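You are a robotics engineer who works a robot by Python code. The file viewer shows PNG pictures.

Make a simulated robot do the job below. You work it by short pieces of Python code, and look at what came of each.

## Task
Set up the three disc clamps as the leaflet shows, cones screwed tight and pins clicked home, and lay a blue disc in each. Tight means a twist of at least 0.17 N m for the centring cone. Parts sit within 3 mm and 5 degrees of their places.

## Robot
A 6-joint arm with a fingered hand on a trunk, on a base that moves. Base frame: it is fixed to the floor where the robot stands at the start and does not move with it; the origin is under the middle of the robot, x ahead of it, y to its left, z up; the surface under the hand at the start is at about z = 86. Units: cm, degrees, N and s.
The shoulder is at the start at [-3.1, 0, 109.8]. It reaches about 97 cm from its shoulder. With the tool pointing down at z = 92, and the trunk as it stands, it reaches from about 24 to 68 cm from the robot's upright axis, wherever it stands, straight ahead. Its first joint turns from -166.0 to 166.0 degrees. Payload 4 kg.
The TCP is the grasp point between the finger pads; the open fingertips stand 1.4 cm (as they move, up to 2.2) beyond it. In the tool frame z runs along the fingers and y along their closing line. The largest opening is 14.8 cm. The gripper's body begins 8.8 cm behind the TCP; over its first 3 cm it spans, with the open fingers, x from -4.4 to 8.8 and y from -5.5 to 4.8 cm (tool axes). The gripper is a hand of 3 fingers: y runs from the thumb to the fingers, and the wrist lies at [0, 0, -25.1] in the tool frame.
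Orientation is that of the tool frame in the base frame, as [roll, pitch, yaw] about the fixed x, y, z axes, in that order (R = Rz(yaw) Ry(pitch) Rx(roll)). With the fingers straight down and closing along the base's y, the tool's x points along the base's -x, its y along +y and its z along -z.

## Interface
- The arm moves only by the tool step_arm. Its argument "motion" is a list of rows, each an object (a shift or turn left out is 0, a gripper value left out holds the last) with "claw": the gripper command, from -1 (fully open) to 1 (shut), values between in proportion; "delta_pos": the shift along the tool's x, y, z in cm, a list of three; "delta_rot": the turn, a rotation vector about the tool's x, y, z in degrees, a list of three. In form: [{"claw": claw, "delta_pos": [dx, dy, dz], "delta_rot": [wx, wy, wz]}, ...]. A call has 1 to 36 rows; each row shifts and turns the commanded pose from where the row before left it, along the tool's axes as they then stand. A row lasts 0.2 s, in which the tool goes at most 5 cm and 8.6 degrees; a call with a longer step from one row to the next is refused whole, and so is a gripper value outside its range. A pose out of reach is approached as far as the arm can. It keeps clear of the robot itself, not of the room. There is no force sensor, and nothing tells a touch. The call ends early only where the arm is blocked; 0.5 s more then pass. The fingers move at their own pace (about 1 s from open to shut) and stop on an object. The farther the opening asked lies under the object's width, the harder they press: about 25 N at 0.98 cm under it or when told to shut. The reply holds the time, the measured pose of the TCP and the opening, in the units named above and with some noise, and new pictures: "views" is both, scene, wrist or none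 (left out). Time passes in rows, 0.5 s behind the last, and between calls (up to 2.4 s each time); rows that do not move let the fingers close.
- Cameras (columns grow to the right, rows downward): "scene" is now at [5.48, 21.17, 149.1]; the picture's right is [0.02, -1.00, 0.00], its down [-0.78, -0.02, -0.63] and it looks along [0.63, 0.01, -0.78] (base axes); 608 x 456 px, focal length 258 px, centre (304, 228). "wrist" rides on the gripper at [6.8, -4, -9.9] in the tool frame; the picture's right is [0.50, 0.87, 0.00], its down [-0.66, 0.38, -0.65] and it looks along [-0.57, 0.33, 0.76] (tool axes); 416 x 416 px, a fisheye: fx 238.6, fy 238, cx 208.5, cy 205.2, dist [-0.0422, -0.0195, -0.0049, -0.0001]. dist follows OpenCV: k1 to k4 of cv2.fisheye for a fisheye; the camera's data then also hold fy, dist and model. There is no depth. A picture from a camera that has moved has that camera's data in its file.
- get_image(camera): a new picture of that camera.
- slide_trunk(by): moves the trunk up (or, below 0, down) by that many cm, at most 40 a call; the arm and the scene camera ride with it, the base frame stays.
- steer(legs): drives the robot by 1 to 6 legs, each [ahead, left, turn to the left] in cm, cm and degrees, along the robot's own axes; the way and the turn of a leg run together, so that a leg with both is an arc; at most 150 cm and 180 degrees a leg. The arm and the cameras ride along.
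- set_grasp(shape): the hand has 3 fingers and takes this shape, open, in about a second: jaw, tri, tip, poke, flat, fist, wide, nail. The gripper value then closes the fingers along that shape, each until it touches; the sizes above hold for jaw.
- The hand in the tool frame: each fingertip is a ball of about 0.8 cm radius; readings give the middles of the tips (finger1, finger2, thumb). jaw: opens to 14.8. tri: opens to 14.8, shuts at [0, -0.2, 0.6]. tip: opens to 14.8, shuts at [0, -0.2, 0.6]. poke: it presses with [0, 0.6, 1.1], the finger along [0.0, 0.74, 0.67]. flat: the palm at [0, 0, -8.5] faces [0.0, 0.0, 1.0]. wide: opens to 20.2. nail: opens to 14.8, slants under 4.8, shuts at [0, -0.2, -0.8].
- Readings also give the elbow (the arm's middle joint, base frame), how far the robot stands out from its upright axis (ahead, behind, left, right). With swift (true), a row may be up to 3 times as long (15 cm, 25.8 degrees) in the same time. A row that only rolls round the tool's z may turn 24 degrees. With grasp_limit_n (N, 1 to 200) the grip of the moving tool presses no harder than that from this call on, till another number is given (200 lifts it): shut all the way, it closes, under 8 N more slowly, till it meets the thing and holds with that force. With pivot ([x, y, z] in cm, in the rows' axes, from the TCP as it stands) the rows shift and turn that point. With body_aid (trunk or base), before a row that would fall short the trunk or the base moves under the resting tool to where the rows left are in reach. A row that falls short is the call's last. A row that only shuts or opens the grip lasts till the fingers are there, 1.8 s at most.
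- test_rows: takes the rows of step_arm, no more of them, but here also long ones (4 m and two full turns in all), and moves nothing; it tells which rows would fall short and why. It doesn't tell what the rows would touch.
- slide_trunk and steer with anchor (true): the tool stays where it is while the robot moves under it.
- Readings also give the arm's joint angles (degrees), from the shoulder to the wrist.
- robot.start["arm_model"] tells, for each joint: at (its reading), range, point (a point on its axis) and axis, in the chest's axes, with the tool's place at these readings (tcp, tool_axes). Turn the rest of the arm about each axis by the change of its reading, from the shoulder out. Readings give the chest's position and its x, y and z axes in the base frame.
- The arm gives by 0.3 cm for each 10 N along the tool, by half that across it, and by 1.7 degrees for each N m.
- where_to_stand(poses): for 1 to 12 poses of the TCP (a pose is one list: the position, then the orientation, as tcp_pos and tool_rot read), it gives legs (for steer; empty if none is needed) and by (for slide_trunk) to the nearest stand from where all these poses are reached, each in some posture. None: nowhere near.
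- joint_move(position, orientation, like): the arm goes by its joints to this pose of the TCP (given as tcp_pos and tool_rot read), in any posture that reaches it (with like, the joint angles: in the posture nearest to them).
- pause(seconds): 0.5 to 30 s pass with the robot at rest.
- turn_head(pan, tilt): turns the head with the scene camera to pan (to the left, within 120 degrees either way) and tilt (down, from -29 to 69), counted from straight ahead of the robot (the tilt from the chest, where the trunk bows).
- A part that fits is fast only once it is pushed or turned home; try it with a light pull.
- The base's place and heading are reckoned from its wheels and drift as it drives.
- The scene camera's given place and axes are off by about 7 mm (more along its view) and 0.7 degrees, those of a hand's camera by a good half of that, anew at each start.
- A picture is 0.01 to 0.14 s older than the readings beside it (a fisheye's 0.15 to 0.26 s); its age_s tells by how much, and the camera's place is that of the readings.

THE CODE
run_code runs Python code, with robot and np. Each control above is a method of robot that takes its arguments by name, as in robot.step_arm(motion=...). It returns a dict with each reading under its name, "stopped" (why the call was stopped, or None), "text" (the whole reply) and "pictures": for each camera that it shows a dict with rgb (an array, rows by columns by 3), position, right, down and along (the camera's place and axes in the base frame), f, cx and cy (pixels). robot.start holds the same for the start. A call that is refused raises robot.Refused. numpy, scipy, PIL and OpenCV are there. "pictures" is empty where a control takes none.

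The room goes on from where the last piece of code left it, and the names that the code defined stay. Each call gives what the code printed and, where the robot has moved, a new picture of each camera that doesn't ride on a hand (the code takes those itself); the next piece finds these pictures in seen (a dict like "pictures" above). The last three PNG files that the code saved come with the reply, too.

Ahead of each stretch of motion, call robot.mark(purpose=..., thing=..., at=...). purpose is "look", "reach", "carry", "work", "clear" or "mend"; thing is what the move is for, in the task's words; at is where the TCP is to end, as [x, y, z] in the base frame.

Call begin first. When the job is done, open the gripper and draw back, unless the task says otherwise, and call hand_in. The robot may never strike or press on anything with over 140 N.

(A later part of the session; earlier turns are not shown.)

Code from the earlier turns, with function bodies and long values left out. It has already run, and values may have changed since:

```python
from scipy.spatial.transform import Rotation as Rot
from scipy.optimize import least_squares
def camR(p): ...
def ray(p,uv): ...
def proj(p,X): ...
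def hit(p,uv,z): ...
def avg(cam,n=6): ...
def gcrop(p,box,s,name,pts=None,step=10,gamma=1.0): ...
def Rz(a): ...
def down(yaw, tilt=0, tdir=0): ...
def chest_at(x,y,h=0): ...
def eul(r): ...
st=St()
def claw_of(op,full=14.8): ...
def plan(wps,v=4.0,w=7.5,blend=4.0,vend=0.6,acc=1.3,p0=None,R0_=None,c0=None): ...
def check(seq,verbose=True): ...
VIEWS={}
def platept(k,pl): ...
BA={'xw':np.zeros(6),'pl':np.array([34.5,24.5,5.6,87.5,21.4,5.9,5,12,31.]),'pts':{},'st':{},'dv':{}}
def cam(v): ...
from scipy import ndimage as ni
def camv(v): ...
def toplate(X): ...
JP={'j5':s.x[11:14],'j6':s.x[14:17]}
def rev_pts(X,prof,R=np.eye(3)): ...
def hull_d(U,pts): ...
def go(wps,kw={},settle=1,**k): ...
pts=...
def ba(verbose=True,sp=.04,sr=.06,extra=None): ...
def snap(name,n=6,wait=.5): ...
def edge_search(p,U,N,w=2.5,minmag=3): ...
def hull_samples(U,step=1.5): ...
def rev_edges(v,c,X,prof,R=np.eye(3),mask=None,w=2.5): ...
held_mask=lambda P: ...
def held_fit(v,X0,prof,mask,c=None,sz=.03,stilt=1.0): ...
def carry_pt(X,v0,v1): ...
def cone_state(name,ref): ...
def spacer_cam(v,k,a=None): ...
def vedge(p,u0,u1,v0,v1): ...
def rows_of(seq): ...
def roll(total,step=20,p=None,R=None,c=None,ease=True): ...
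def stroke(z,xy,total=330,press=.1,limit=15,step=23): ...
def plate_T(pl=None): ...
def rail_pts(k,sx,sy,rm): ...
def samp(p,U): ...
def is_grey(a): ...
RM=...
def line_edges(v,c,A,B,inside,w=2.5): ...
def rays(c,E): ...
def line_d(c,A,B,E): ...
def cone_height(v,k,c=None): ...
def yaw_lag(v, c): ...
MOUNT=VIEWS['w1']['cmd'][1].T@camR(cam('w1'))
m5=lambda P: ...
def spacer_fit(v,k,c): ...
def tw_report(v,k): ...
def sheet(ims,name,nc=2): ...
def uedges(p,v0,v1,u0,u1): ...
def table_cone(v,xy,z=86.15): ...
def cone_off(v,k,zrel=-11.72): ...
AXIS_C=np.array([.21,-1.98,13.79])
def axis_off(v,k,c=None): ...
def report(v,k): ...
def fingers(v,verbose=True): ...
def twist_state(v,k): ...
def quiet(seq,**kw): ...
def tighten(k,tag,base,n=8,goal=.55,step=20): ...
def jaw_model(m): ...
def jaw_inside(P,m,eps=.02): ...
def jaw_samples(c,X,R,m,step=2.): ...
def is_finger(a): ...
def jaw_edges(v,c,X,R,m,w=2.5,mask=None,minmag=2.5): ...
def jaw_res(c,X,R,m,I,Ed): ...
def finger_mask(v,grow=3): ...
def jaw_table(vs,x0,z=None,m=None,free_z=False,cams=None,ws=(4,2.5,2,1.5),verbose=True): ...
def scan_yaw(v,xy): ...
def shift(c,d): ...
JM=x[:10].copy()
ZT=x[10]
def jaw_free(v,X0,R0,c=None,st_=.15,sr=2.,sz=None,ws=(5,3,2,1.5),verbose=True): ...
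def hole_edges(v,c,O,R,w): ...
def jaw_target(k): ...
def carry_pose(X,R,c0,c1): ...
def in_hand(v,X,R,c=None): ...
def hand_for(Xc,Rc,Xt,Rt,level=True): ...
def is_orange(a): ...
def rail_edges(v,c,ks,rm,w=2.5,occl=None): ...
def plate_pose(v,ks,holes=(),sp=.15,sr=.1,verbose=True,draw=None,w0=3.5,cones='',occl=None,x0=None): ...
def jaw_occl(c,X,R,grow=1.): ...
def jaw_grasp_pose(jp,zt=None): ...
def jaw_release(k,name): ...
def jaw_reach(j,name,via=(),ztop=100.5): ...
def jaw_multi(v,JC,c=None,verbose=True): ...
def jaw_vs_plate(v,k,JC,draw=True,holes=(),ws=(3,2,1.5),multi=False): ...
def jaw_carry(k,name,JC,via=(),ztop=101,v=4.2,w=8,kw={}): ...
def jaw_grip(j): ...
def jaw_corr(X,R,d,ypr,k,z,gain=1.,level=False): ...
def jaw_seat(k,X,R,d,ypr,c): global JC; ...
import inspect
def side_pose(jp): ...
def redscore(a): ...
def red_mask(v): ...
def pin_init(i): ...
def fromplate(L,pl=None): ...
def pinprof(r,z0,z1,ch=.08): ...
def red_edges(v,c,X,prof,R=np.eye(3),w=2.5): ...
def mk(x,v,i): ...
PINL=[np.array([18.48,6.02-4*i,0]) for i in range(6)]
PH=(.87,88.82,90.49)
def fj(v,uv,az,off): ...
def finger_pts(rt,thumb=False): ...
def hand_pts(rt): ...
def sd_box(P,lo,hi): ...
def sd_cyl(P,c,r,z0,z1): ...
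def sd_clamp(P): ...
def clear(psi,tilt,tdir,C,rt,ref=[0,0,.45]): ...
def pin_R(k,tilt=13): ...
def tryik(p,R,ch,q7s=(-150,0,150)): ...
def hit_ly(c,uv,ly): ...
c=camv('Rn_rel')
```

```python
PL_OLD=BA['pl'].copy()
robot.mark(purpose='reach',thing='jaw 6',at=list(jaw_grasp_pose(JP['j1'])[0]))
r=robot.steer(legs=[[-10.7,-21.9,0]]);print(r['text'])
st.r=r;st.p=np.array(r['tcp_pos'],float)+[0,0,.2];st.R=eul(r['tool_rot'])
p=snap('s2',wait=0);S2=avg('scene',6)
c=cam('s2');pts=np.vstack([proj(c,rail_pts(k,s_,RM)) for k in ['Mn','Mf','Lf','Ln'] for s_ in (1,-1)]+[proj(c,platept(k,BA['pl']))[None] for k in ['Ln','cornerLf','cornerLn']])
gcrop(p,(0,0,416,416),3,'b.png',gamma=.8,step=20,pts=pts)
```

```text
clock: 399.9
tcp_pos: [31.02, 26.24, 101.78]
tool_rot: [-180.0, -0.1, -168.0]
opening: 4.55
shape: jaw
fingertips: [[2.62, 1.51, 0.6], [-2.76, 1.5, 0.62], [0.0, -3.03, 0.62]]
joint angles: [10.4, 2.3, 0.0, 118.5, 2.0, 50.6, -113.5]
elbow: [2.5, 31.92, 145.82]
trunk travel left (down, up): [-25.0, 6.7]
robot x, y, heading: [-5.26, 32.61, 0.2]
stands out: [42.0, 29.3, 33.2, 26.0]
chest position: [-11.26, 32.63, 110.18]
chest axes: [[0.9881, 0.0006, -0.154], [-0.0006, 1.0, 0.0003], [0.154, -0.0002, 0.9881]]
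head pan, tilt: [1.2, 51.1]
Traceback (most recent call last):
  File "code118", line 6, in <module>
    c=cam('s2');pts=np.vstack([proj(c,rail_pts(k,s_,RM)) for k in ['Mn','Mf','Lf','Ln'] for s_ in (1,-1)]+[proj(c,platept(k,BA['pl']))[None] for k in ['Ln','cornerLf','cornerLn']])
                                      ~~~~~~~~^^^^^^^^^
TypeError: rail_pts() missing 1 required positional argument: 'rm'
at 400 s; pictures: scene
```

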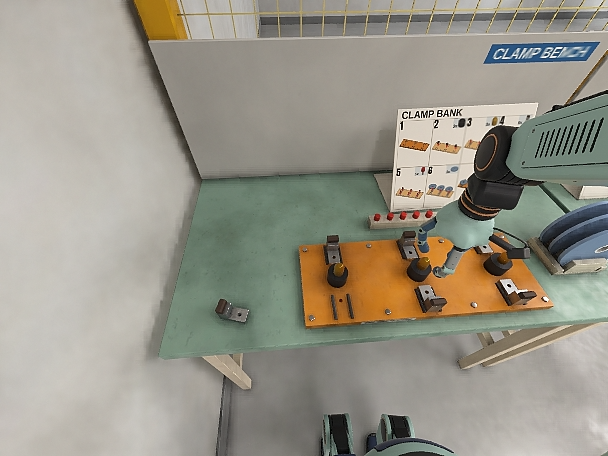

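```python
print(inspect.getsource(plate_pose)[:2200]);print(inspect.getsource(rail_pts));print(RM, BA.keys(), {k:v for k,v in BA.get('pts',{}).items()})
c=cam('s2');pts=np.vstack([proj(c,platept(k,BA['pl']))[None] for k in ['Ln','cornerLf','cornerLn']]+[proj(c,platept(k,BA['pl'])+[0,0,1.15])[None] for k in ['Lf','Mf','Mn']])
gcrop(p,(0,0,416,416),3,'b.png',gamma=.8,step=20,pts=pts)
```

```text
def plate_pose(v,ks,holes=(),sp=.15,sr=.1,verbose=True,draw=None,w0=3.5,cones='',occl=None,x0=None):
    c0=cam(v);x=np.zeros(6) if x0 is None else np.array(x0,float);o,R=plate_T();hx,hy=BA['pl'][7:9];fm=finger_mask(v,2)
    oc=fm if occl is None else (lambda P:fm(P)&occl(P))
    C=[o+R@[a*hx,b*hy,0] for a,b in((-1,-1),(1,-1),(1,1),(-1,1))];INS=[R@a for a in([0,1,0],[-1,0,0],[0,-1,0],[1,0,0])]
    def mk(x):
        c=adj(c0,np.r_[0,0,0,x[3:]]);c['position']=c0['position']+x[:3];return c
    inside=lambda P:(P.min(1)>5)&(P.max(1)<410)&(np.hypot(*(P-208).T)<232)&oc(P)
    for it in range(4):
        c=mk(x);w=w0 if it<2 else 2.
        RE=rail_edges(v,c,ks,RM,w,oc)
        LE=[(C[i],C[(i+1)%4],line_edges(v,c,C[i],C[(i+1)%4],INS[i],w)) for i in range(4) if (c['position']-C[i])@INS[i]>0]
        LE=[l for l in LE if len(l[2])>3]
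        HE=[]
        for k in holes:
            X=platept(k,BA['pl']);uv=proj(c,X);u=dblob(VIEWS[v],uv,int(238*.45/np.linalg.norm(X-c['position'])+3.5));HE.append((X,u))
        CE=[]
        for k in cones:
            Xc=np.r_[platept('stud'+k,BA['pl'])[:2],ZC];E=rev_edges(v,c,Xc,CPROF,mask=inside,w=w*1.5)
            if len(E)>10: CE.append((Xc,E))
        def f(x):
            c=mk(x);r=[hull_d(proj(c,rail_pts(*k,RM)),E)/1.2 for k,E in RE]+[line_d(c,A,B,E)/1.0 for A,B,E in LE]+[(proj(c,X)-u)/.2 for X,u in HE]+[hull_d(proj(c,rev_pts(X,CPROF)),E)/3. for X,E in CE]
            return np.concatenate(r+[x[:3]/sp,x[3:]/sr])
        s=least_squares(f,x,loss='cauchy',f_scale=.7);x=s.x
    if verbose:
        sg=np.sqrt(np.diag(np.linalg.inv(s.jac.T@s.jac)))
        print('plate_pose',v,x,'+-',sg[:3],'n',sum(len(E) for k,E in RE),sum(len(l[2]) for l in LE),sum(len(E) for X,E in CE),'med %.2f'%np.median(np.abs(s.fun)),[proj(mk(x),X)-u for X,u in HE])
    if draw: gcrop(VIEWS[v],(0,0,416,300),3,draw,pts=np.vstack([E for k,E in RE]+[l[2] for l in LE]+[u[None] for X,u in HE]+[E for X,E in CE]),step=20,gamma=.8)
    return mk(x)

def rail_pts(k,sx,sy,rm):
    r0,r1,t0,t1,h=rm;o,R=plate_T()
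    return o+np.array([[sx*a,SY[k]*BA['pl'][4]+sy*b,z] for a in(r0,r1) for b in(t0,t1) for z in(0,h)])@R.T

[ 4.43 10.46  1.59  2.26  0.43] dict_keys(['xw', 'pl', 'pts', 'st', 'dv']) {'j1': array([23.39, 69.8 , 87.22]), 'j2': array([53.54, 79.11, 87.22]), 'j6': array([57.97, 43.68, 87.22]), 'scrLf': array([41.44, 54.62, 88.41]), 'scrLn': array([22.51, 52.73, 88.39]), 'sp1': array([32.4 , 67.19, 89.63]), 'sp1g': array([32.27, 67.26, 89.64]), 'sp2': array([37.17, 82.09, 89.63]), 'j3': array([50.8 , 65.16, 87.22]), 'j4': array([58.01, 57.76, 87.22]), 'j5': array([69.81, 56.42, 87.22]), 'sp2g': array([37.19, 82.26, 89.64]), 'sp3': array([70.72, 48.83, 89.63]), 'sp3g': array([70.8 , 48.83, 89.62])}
at 400 s; pictures: b.png
```

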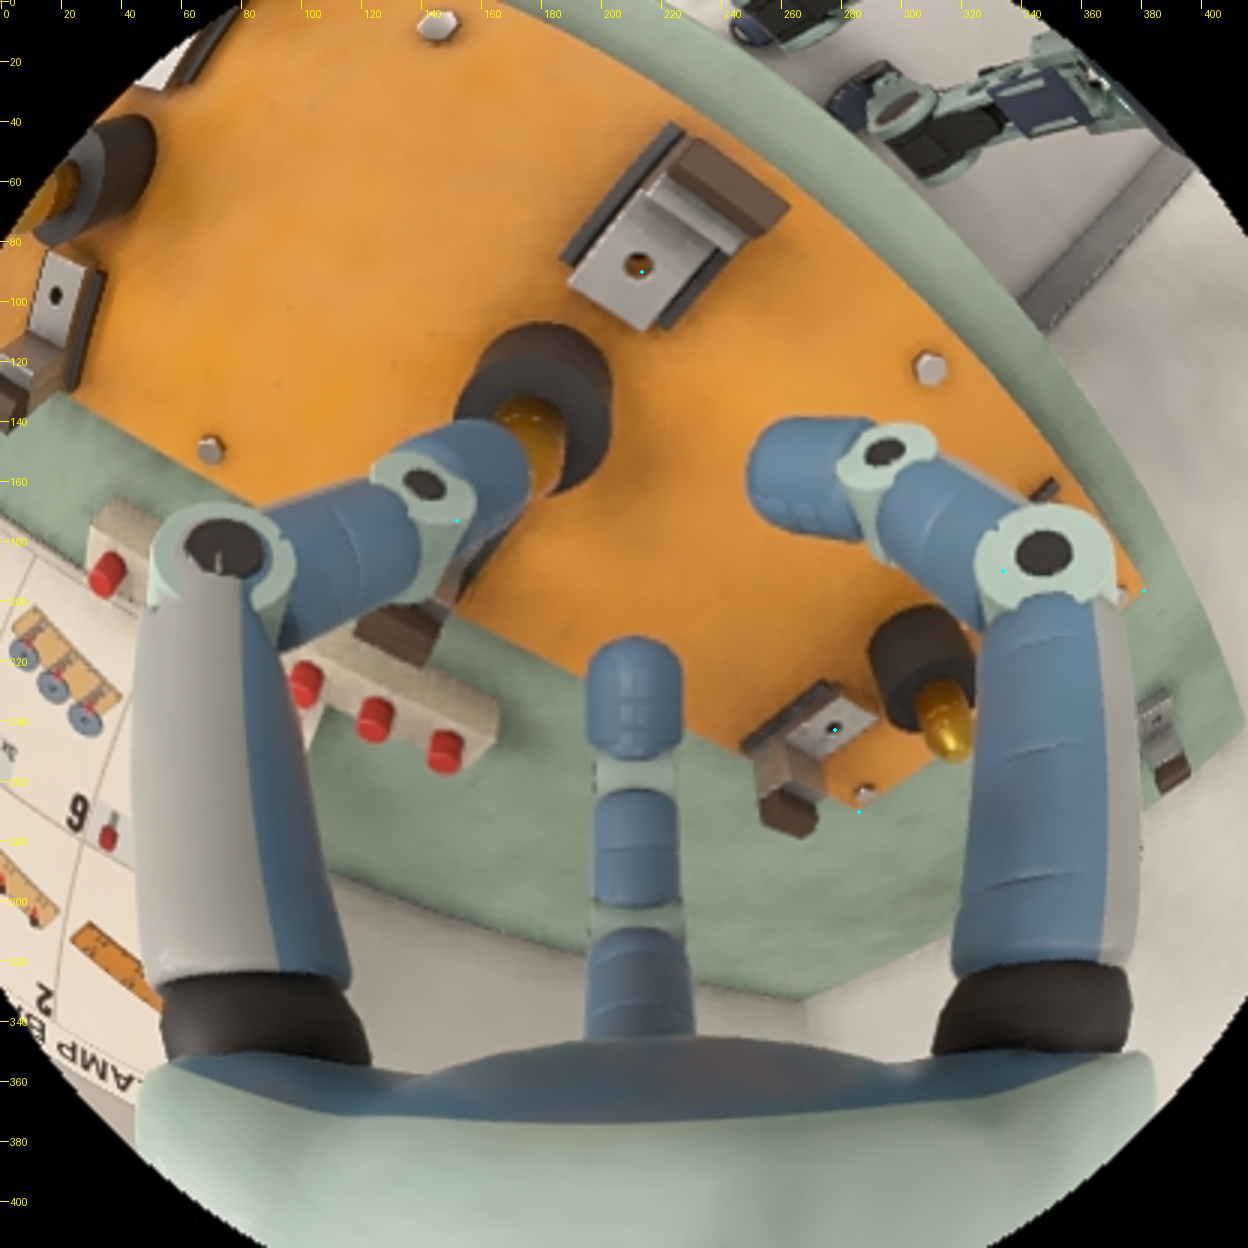

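```python
PLACED={'Rn':(0,.03),'Mn':(-.02,-.09),'Rf':(.05,-.01),'Mf':(-.08,.04),'Lf':(.05,.03)}
def jaw_pose(k):
    X,a=jaw_target(k);return X+Rz(a)@[*PLACED[k],0],Rz(a)
def occl_all(c,grow=2.5,extra=None):
    fs=[]
    for k in PLACED:
        X,R=jaw_pose(k)
        if (X-c['position'])@c['along']>2: fs.append(jaw_occl(c,X,R,grow))
    for k in 'LMR':
        X=np.r_[platept('stud'+k,BA['pl'])[:2],BA['pl'][3]]
        if (X-c['position'])@c['along']>2:
            U=proj(c,rev_pts(X,[(2.5,0),(2.5,3.6),(1.2,7)]));fs.append(lambda P,U=U:hull_d(U,P)>grow)
    if extra: fs.append(extra)
    return lambda P:np.all([f(P) for f in fs],0)
def relocate(v,ks,**kw):
    c0=cam(v);c=plate_pose(v,ks,sp=.5,sr=.3,occl=occl_all(c0,3),draw='b.png',w0=4.5,**kw)
    Q=camR(c0)@camR(c).T;rv=np.degrees(Rot.from_matrix(Q).as_rotvec());print('rot',rv)
    return c0,c,rv
c0,c,rv=relocate('s2','LMR')
c0_,c_,rv_=relocate('Lf_up','LM')
print(c['position']-c0['position'],c_['position']-c0_['position'])
c0,c,rv=relocate('s2','LMR')
```

```text
plate_pose s2 [ 0.05  0.21 -0.01 -0.08 -0.18 -0.06] +- [0.11 0.07 0.07] n 116 59 0 med 0.14 []
rot [0.08 0.17 0.07]
plate_pose Lf_up [ 0.11 -0.12 -0.09 -0.17  0.16  0.15] +- [0.14 0.1  0.05] n 108 129 0 med 0.09 []
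rot [-0.27 -0.02  0.  ]
[ 0.05  0.21 -0.01] [ 0.11 -0.12 -0.09]
plate_pose s2 [ 0.05  0.21 -0.01 -0.08 -0.18 -0.06] +- [0.11 0.07 0.07] n 116 59 0 med 0.14 []
rot [0.08 0.17 0.07]
at 400 s; pictures: b.png
```

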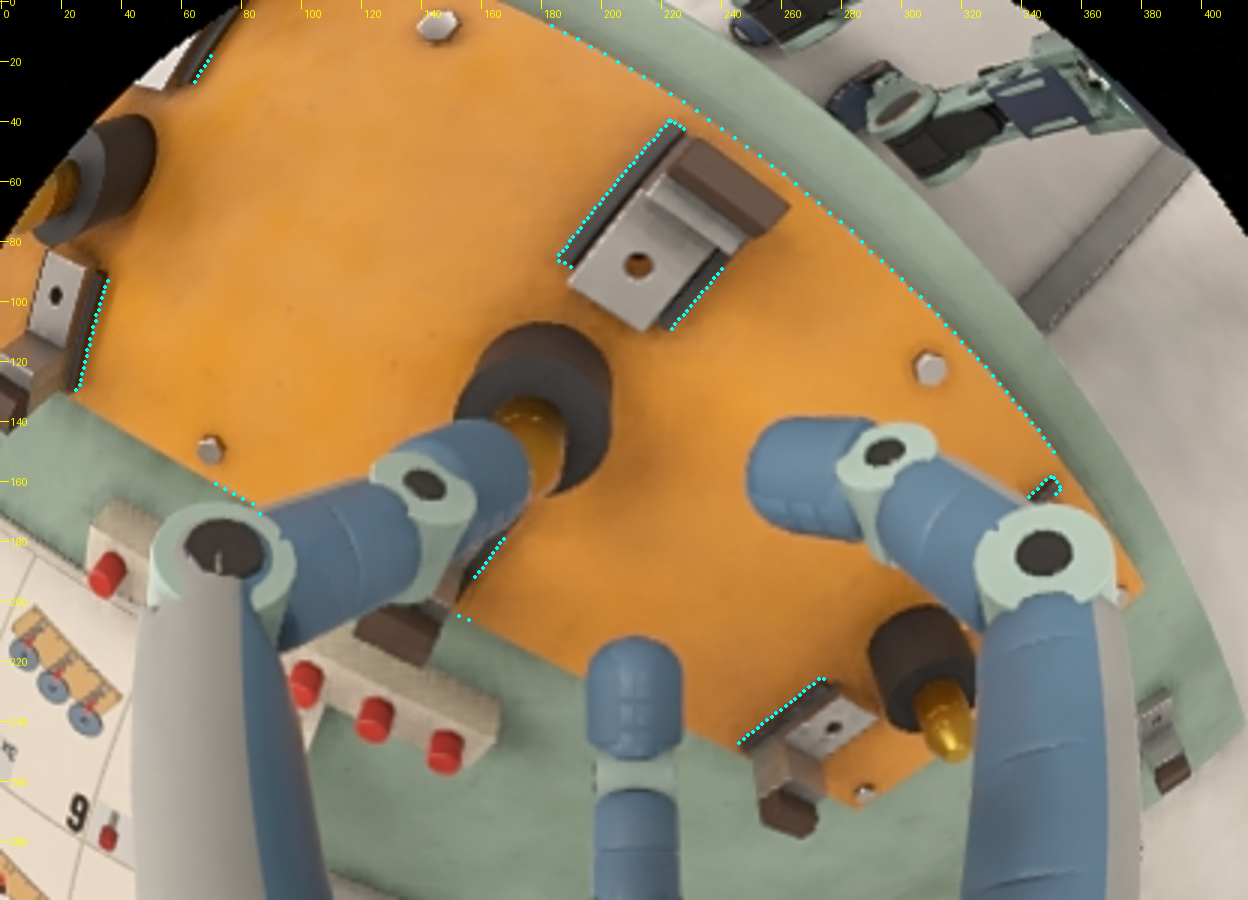

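```python
BA['pl'][0]-=.02;BA['pl'][1]-=.25;JP['j1'][:2]-=[.02,.25]
x=jaw_reach('j1','jaw 6',ztop=101)
```

```text
rows 16 maxerr 0.00 qmin [ -52.93    0.28    0.     96.58   -9.28   48.65 -113.  ] qmax [   9.42   26.93    0.    122.36    1.83   56.85 -105.26] qend [ -52.38   26.93    0.     98.79   -9.28   49.23 -111.4 ]
t 403.5 tcp [24.71, 72.68, 93.92] err [ 0.25 -0.06 -0.38] roterr [-0.08  0.12 -0.18] open 4.69 q [-52.0, 27.1, 0.0, 99.2, -9.3, 48.7, -111.5] stopped None
['j1_pre'] [23.39 69.49 79.28 86.13] n 188 med 0.33
at 404 s; pictures: scene, b.png
```

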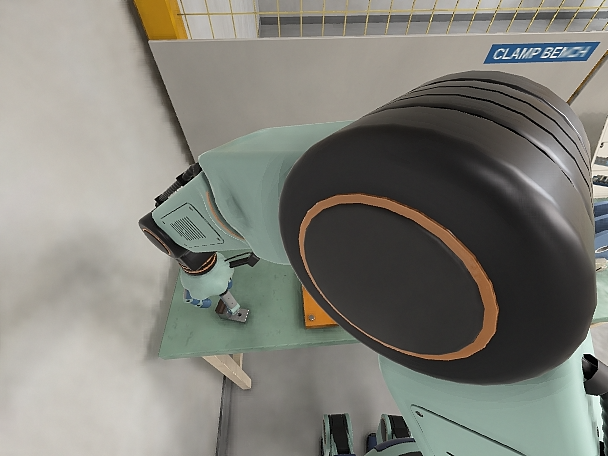

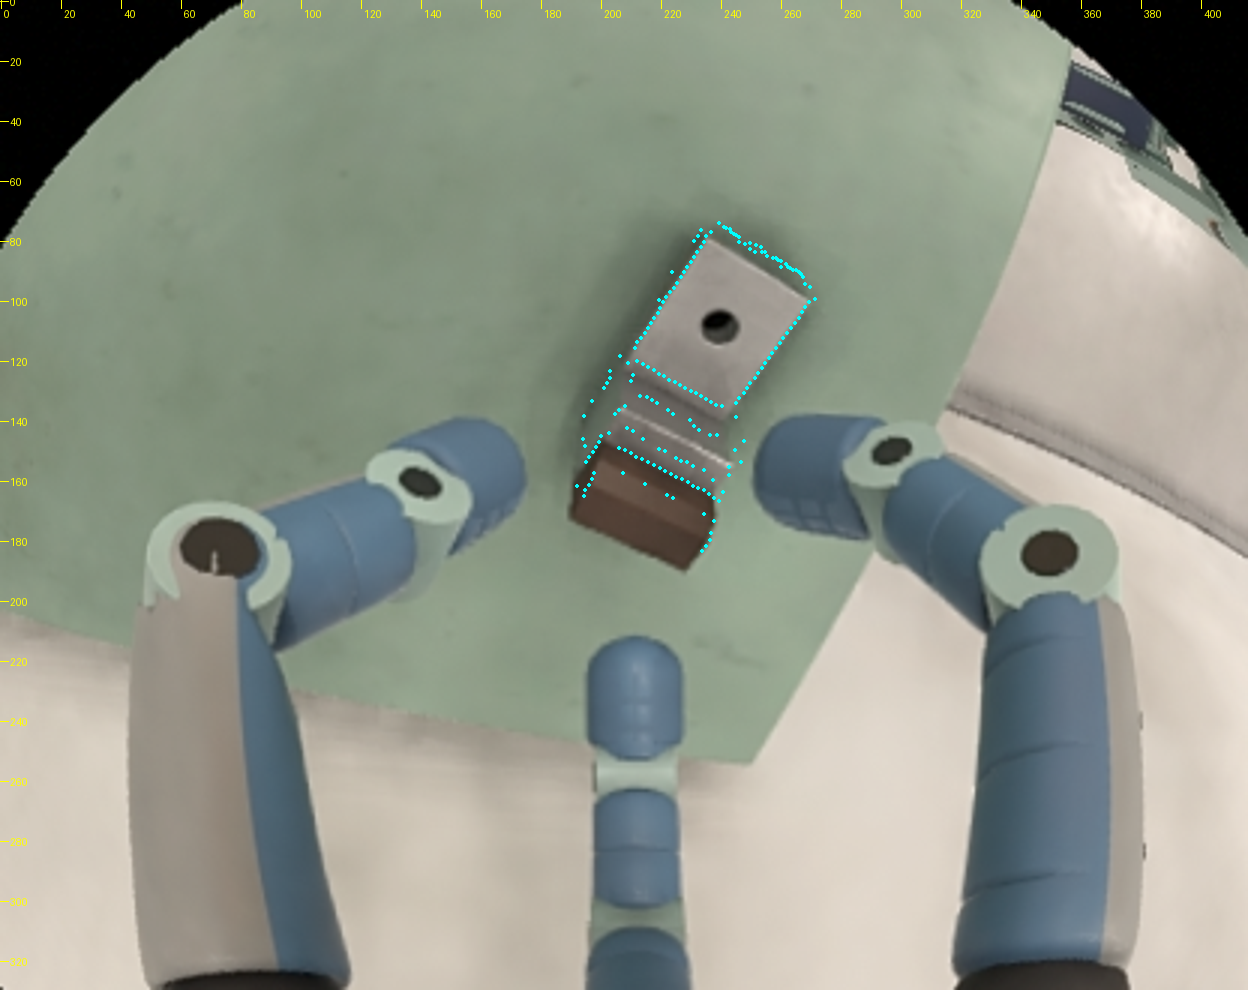

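```python
def jaw_table_multi(v,x0):
    best=[]
    for ds in (-.4,0,.4):
        for dt in (-.3,0,.3):
            xx,D=jaw_table([v],np.r_[x0[:2]+(Rz(x0[2])@[ds,dt,0])[:2],x0[2]],free_z=True,verbose=False)
            best.append((int((np.abs(jaw_res(camv(v),xx[[0,1,3]],Rz(xx[2]),JM,*D[v]))<.6).sum()),xx,D))
    best.sort(key=lambda b:-b[0]);print([(b[0],b[1]) for b in best[:3]]);return best[0][1:]
x,D=jaw_table_multi('j1_pre',JP['j1']);JP['j1']=x[:3].copy()
gcrop(VIEWS['j1_pre'],(120,40,330,260),4,'b.png',gamma=.8,step=20,pts=D['j1_pre'][1])
```

```text
[(207, array([23.49, 69.87, 79.33, 86.23])), (207, array([23.49, 69.87, 79.33, 86.23])), (172, array([23.92, 69.79, 79.4 , 86.23]))]
at 404 s; pictures: b.png
```

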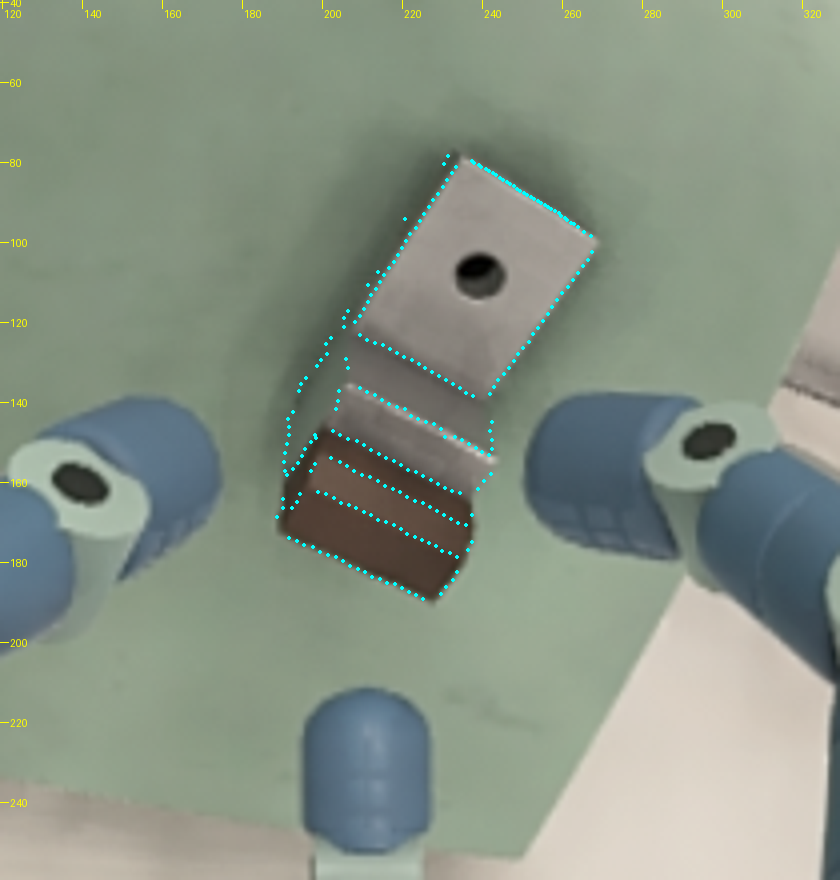

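```python
JC=jaw_grip('j1')
```

```text
t 406.7 tcp [24.58, 72.88, 89.1] err [ 0.1  -0.21 -0.27] roterr [-0.08  0.12  0.07] open 2.98 q [-51.6, 32.1, 0.0, 100.2, -10.2, 42.8, -110.5] stopped None
[[1.67, 0.62, 0.24], [-1.57, 0.47, 0.26], [0.01, -1.42, 0.14]]
starts [(104.0, 0, 3), (92.0, -0.3, 0), (87.0, -0.45, -3)]
j1_grasp jaw [23.57 69.72 86.2 ] ypr [78.5   0.03 -4.58] moved [ 0.28 -0.06  0.34 -0.78 -4.22 -2.56] n 307 med 0.24
in tool [3.28 0.41 2.91]
at 407 s; pictures: scene, c.png
```

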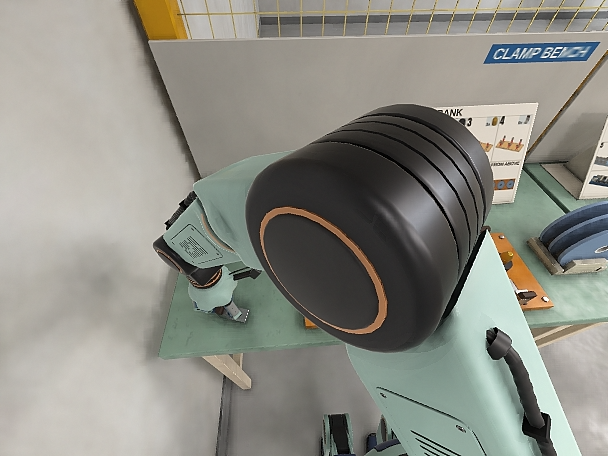

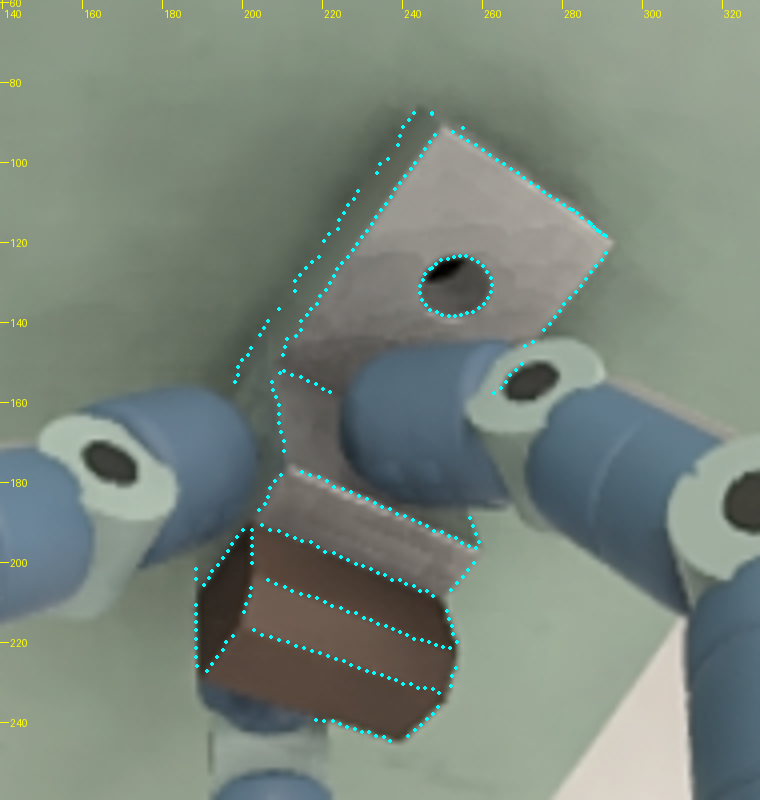

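```python
via=[(np.array([25,65,101.]),down(-5),None),(np.array([24.5,55,101.]),down(-100),None)]
Xt,at=jaw_target('Ln');pt,Rt=hand_for(*JC,Xt+[0,0,1.35],Rz(at));print(pt)
seq=plan([(np.r_[st.p[:2],100.5],None,None)]+via+[(np.r_[pt[:2],100.5],Rt,None),(pt,Rt,None)],blend=4.5,v=4.2,w=13,vend=.4);check(seq)
out=jaw_carry('Ln','jaw 6',JC,via=via,ztop=100.5,w=13,kw={'swift':True})
```

```text
[23.33 45.53 92.43]
rows 28 maxerr 0.00 qmin [ -52.93   -2.19    0.     97.09   -9.94   31.47 -111.25] qmax [-23.19  30.66   0.   134.4   -5.37  56.18 112.33] qend [-23.19   6.13   0.   134.4   -6.68  31.47 112.33]
rows 28 maxerr 0.00 qmin [ -52.93   -2.19    0.     97.09   -9.94   31.47 -111.25] qmax [-23.19  30.66   0.   134.4   -5.37  56.18 112.33] qend [-23.19   6.13   0.   134.4   -6.68  31.47 112.33]
t 412.6 tcp [23.32, 45.47, 92.23] err [-0.01 -0.06 -0.2 ] roterr [-0.1  -0.01  0.05] open 2.83 q [-22.8, 6.5, 0.0, 134.7, -6.9, 30.7, 112.1] stopped None
plate_pose Ln_hov [-0.06 -0.37 -0.01  0.16 -0.01  0.02] +- [0.04 0.03 0.03] n 71 71 131 med 0.18 []
  offset s,t,z (cm) [0.19 0.29 1.35] ypr [ 0.89  0.77 -3.23] cam in cmd [ 6.29 -3.73 -9.74]
at 413 s; pictures: scene, b.png, a.png
```

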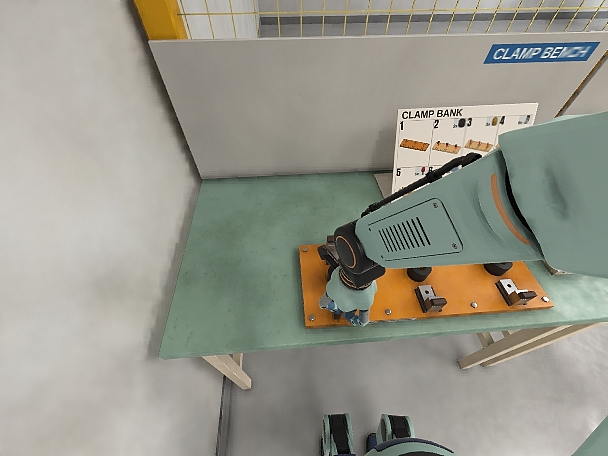

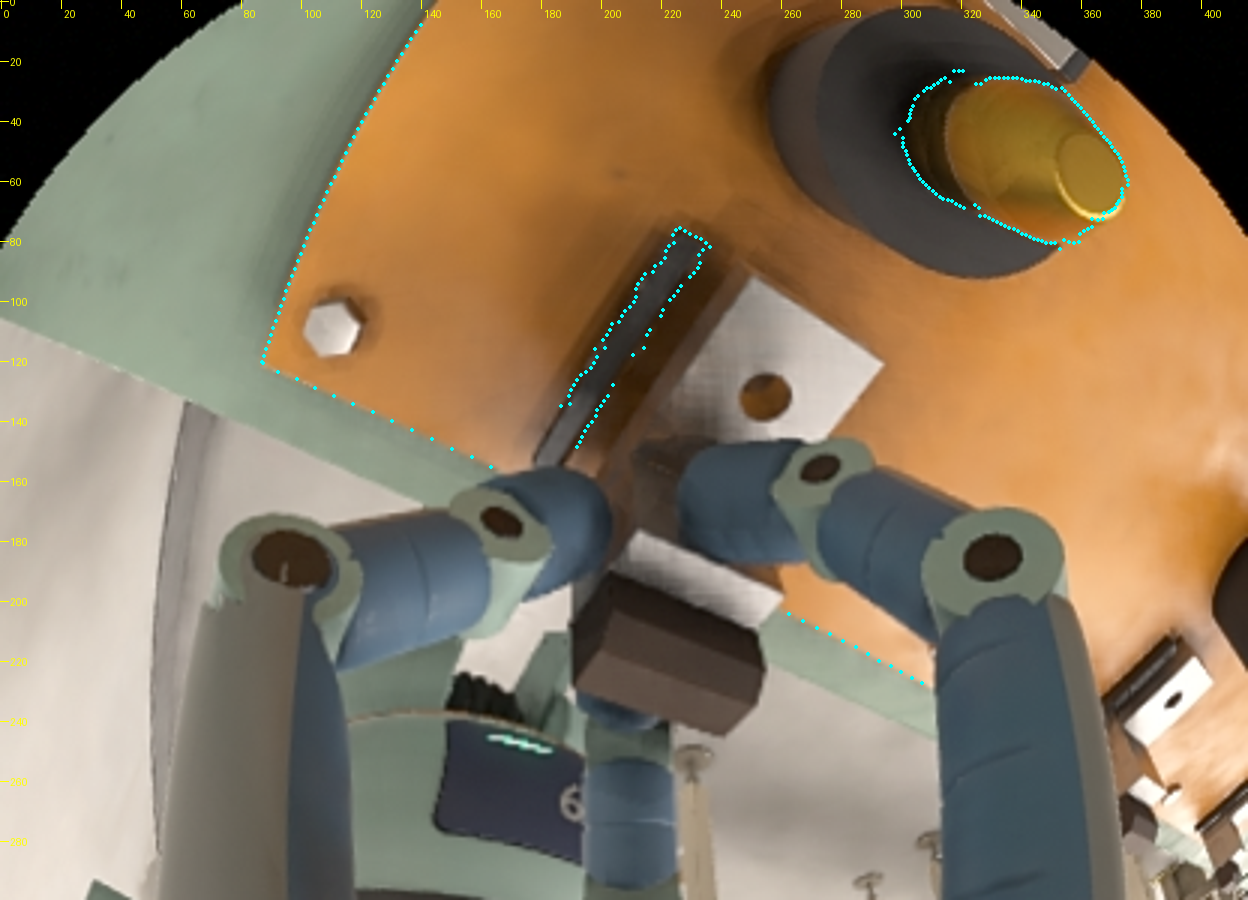

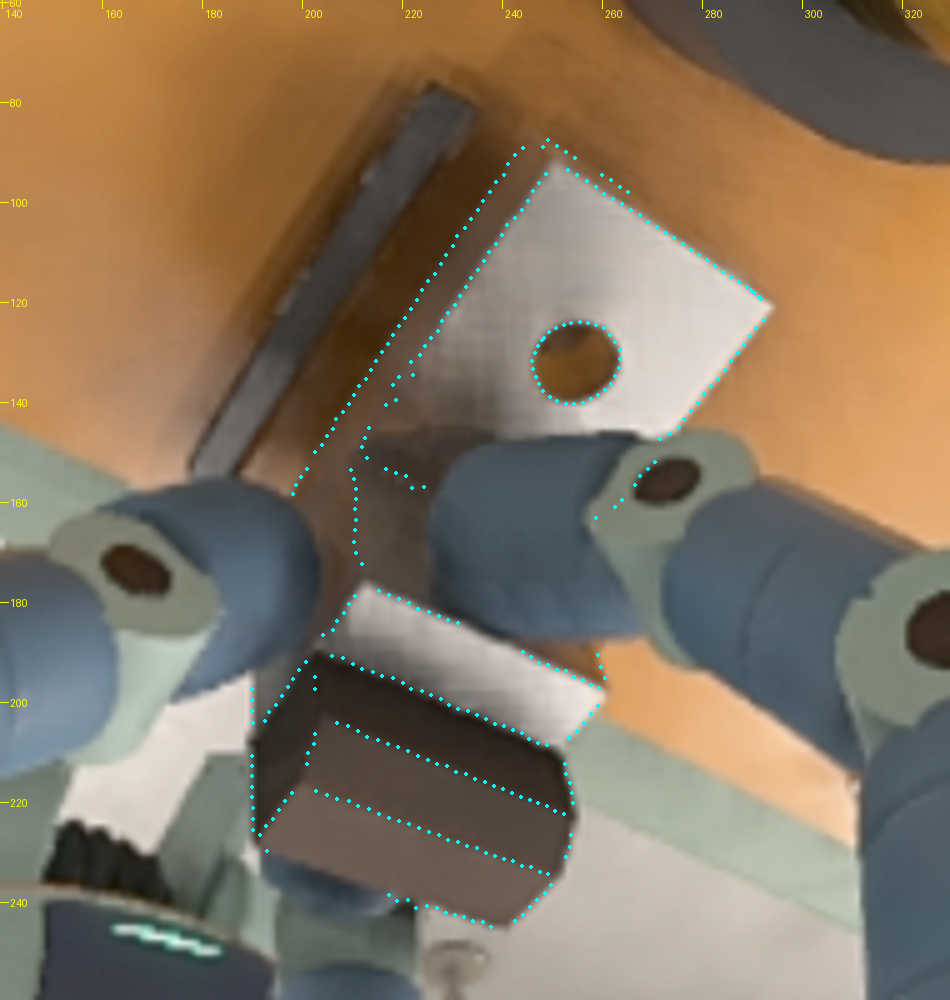

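```python
BA['pl'][1]+=.3;BA['pl'][0]+=.02
out=jaw_vs_plate('Ln_hov','Ln',JC,multi=True)
out=jaw_seat('Ln',*out)
```

```text
plate_pose Ln_hov [-0.04 -0.06 -0.02  0.15 -0.01  0.02] +- [0.04 0.03 0.03] n 68 71 132 med 0.17 []
  offset s,t,z (cm) [0.19 0.29 1.34] ypr [ 0.89  0.76 -3.22] cam in cmd [ 6.35 -4.03 -9.73]
plate_pose Ln_lo [-0.02  0.07 -0.05  0.03 -0.03  0.04] +- [0.03 0.03 0.02] n 38 71 141 med 0.16 []
  offset s,t,z (cm) [ 0.02 -0.02  0.55] ypr [-0.32  0.67 -0.51] cam in cmd [ 6.41 -4.04 -9.71]
plate_pose Ln_seat [ 0.02  0.1   0.02  0.12 -0.05  0.  ] +- [0.04 0.03 0.02] n 53 70 113 med 0.16 []
  offset s,t,z (cm) [ 0.   -0.01  0.01] ypr [-0.14  0.58 -0.33] cam in cmd [ 6.39 -4.06 -9.77]
at 416 s; pictures: scene, b.png, a.png
```

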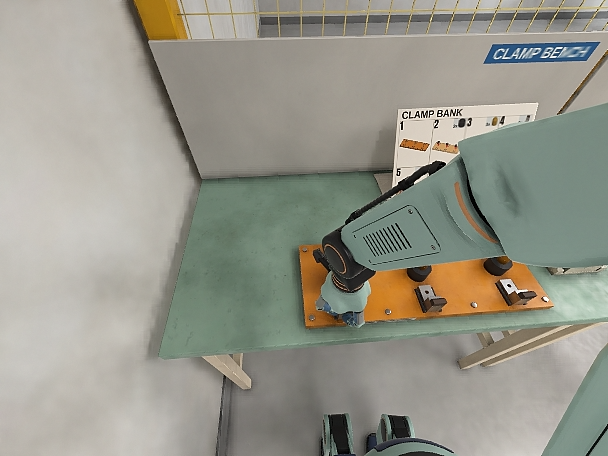

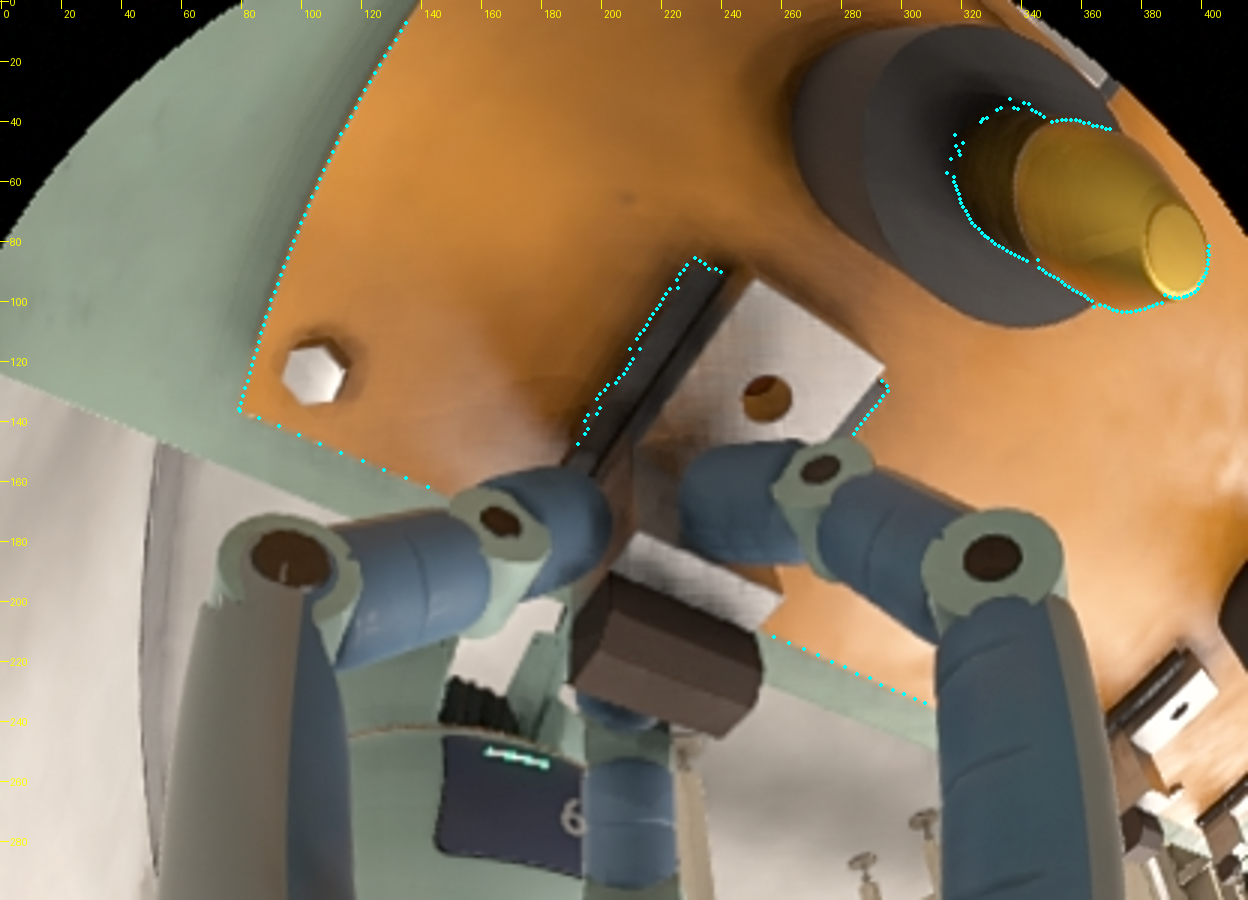

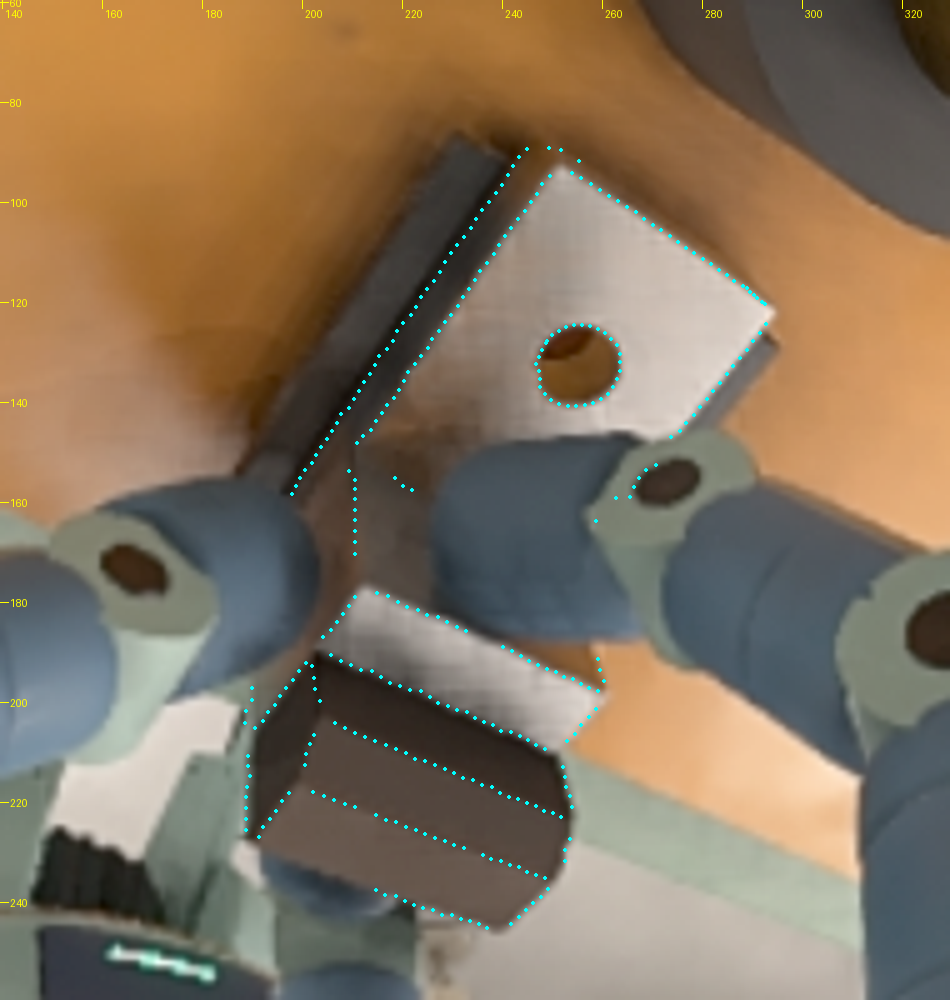

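```python
jaw_release('Ln','jaw 6');PLACED['Ln']=(0.,0.)
print('cols: foot block pad spacer cone')
for tilt in (8,10,12,14,16):
    for zf in (.92,):
        zc=zf+1.55*.5*np.sin(np.radians(tilt))
        print(tilt,'thumb at',round(zc+1.55*np.sin(np.radians(tilt)),2),[np.round(clear(-90,tilt,180,[0,0,1.15+zc],r),2).tolist() for r in (1.5,1.7,2.0)])
```

```text
plate_pose Ln_rel [-0.09 -0.03  0.01  0.07 -0.11  0.01] +- [0.05 0.04 0.03] n 44 72 115 med 0.15 []
  offset s,t,z (cm) [-0.02 -0.01  0.03] ypr [ 0.2   0.86 -0.25] cam in cmd [ 6.4  -4.03 -9.67]
cols: foot block pad spacer cone
8 thumb at 1.24 [[0.12, 0.29, 1.03, 0.05, -0.32], [0.11, 0.31, 1.04, -0.05, -0.4], [0.12, 0.33, 1.07, -0.28, -0.48]]
10 thumb at 1.32 [[0.12, 0.28, 1.01, 0.18, -0.1], [0.11, 0.3, 1.03, 0.04, -0.17], [0.11, 0.33, 1.06, -0.16, -0.25]]
12 thumb at 1.4 [[0.13, 0.27, 1.0, 0.29, 0.13], [0.1, 0.29, 1.02, 0.15, 0.07], [0.11, 0.33, 1.05, -0.06, -0.04]]
14 thumb at 1.48 [[0.13, 0.27, 0.99, 0.39, 0.36], [0.1, 0.29, 1.01, 0.26, 0.3], [0.1, 0.33, 1.05, 0.05, 0.17]]
16 thumb at 1.56 [[0.13, 0.26, 0.98, 0.5, 0.59], [0.1, 0.29, 1.0, 0.36, 0.51], [0.09, 0.33, 1.04, 0.15, 0.39]]
at 417 s; pictures: scene, a.png
```

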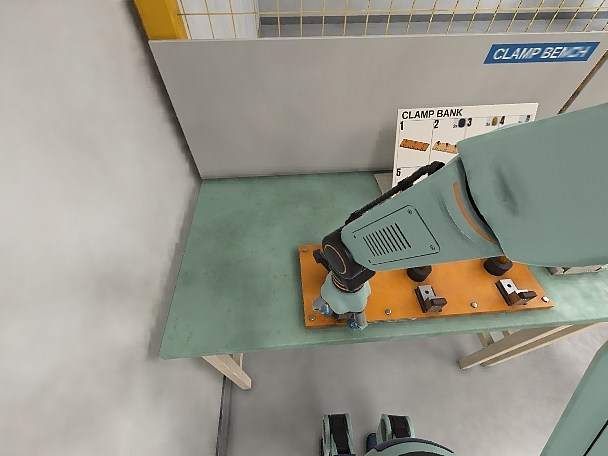

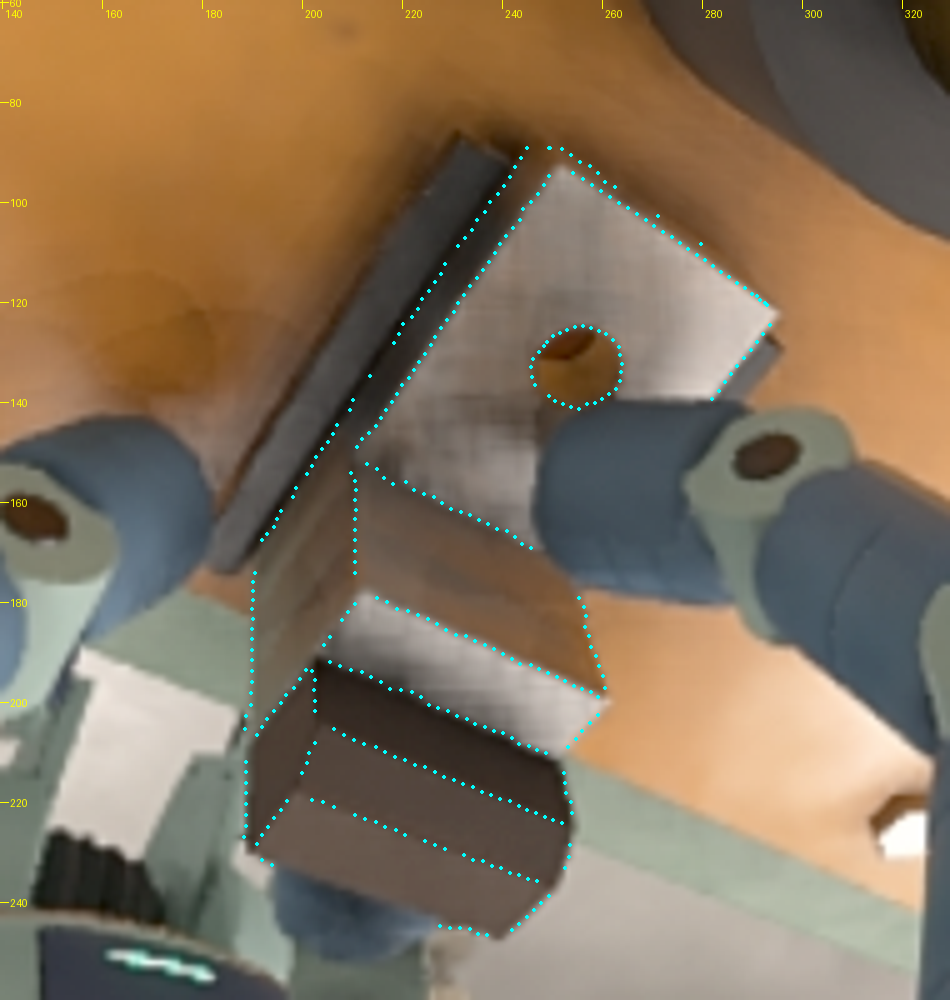

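```python
TILT=12
def pinR(psi): return down(psi,TILT,psi-90)
CAMH=-(MOUNT@AXIS_C);print(CAMH)
G_T=np.array([-CAMH[0],-CAMH[1],10.5])   # grasp centre from the camera, tool axes
def gpoint(c): return c['position']+camR(c)@(MOUNT.T@G_T)
HP=pinprof(.865,0,1.67)
def pin_fit(v,X0,c=None,R0=np.eye(3),sz=.1,sxy=.5,stilt=.01,ws=(7,4,2.5,2),verbose=True):
    c=c or cam(v);x=np.zeros(5)
    pose=lambda x:(X0+x[:3],Rot.from_rotvec(np.radians([x[3],x[4],0])).as_matrix()@R0)
    m=ni.binary_opening(red_mask(v));lab,n=ni.label(m)
    for w in ws:
        E=red_edges(v,c,pose(x)[0],HP,pose(x)[1],w)
        s=least_squares(lambda x:np.r_[hull_d(proj(c,rev_pts(pose(x)[0],HP,pose(x)[1])),E)/.8,x[:2]/sxy,x[2]/sz,x[3:]/stilt],x,loss='cauchy',f_scale=1. if w>3 else .6);x=s.x
    if verbose: print(v,'head',pose(x)[0],'moved',x,'n',len(E),'med %.2f'%(np.median(np.abs(s.fun))*.8))
    return pose(x)+(E,)
def pin_reach(i,psi,name,via=(),ztop=99.5,up=None):
    X=fromplate(PINL[i])+[0,0,PH[1]];R=pinR(psi);pg=X+[0,0,1.08+.2]-R@[0,0,.6]
    robot.mark(purpose='reach',thing=name,at=list(pg))
    first=[(np.r_[st.p[:2],ztop],None,None)] if up is None else up
    go(first+list(via)+[(np.r_[pg[:2],ztop-1],R,claw_of(3.1)),(pg+[0,0,2.3],R,claw_of(3.1))],blend=4,v=4.3,w=8.2,settle=0,vend=.4)
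    v='p%d_pre'%i;p=snap(v);c=cam(v);Xh,Rh,E=pin_fit(v,X,c)
    g=gpoint(c);d=Xh+[0,0,1.08]-g;print('to go',d)
    gcrop(p,(120,70,300,250),5,'b.png',gamma=.8,step=20,pts=E);return Xh,d
Xh,d=pin_reach(5,-250,'pin 1',ztop=100)
```

```text
[  6.38  -3.99 -11.72]
rows 18 maxerr 0.00 qmin [-25.98  -1.28   0.    72.48 -11.85  32.82 111.62] qmax [ 21.06  38.98   0.   133.24  14.24  55.59 132.45] qend [ 20.88  38.98   0.    74.22  14.24  50.14 131.28]
t 421.0 tcp [54.57, 13.06, 92.6] err [ 0.21 -0.1  -0.39] roterr [-0.16  0.15  0.2 ] open 3.29 q [21.0, 39.7, 0.0, 73.7, 14.1, 50.1, 131.0] stopped None
p5_pre head [54.59 13.03 88.94] moved [ 0.11 -0.18  0.12  0.   -0.  ] n 70 med 0.15
to go [-0.03 -0.01 -2.09]
at 422 s; pictures: scene, b.png
```

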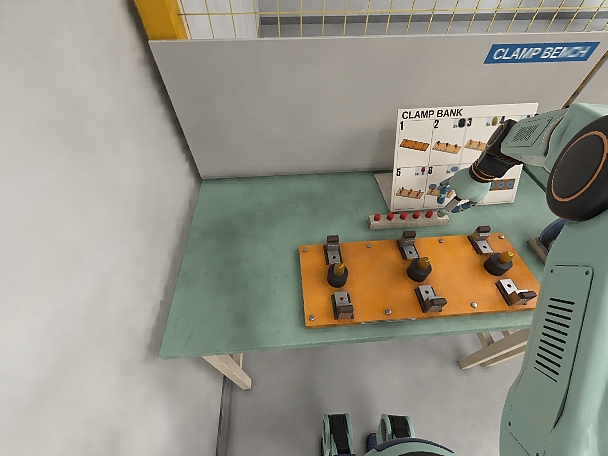

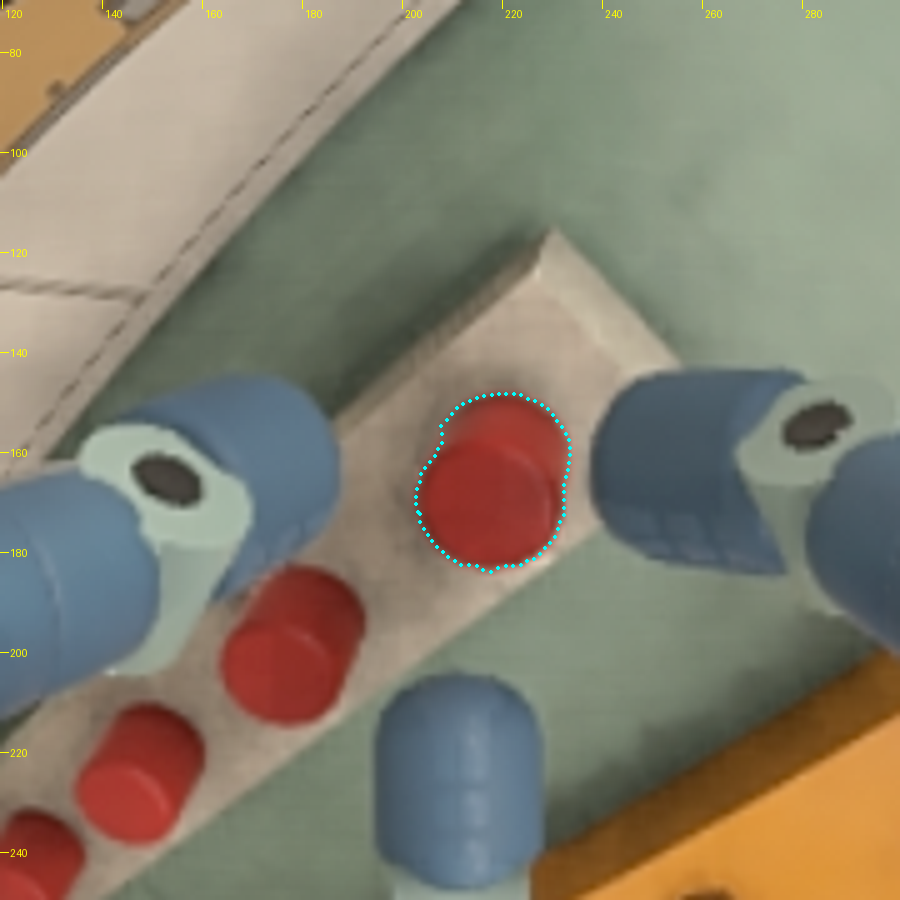

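```python
p=snap('p5_pre',n=10,wait=0);c=cam('p5_pre');Xh,Rh,E=pin_fit('p5_pre',Xh,c);print(Xh+[0,0,1.08]-gpoint(c))
gcrop(p,(150,130,260,245),9,'b.png',gamma=.8,step=10)
for i in (4,3,2): pin_fit('p5_pre',fromplate(PINL[i])+[0.1,-.18,PH[1]+.1],c)
```

```text
p5_pre head [54.59 13.02 88.95] moved [ 0.   -0.    0.01  0.   -0.  ] n 70 med 0.15
[-0.03 -0.02 -2.08]
p5_pre head [54.18 17.03 88.89] moved [-0.01  0.02 -0.03  0.    0.  ] n 56 med 0.14
p5_pre head [53.79 21.   88.89] moved [-0.02  0.01 -0.03 -0.    0.  ] n 57 med 0.14
p5_pre head [53.41 24.97 88.9 ] moved [-0.01 -0.   -0.02  0.   -0.  ] n 50 med 0.12
at 422 s; pictures: b.png
```

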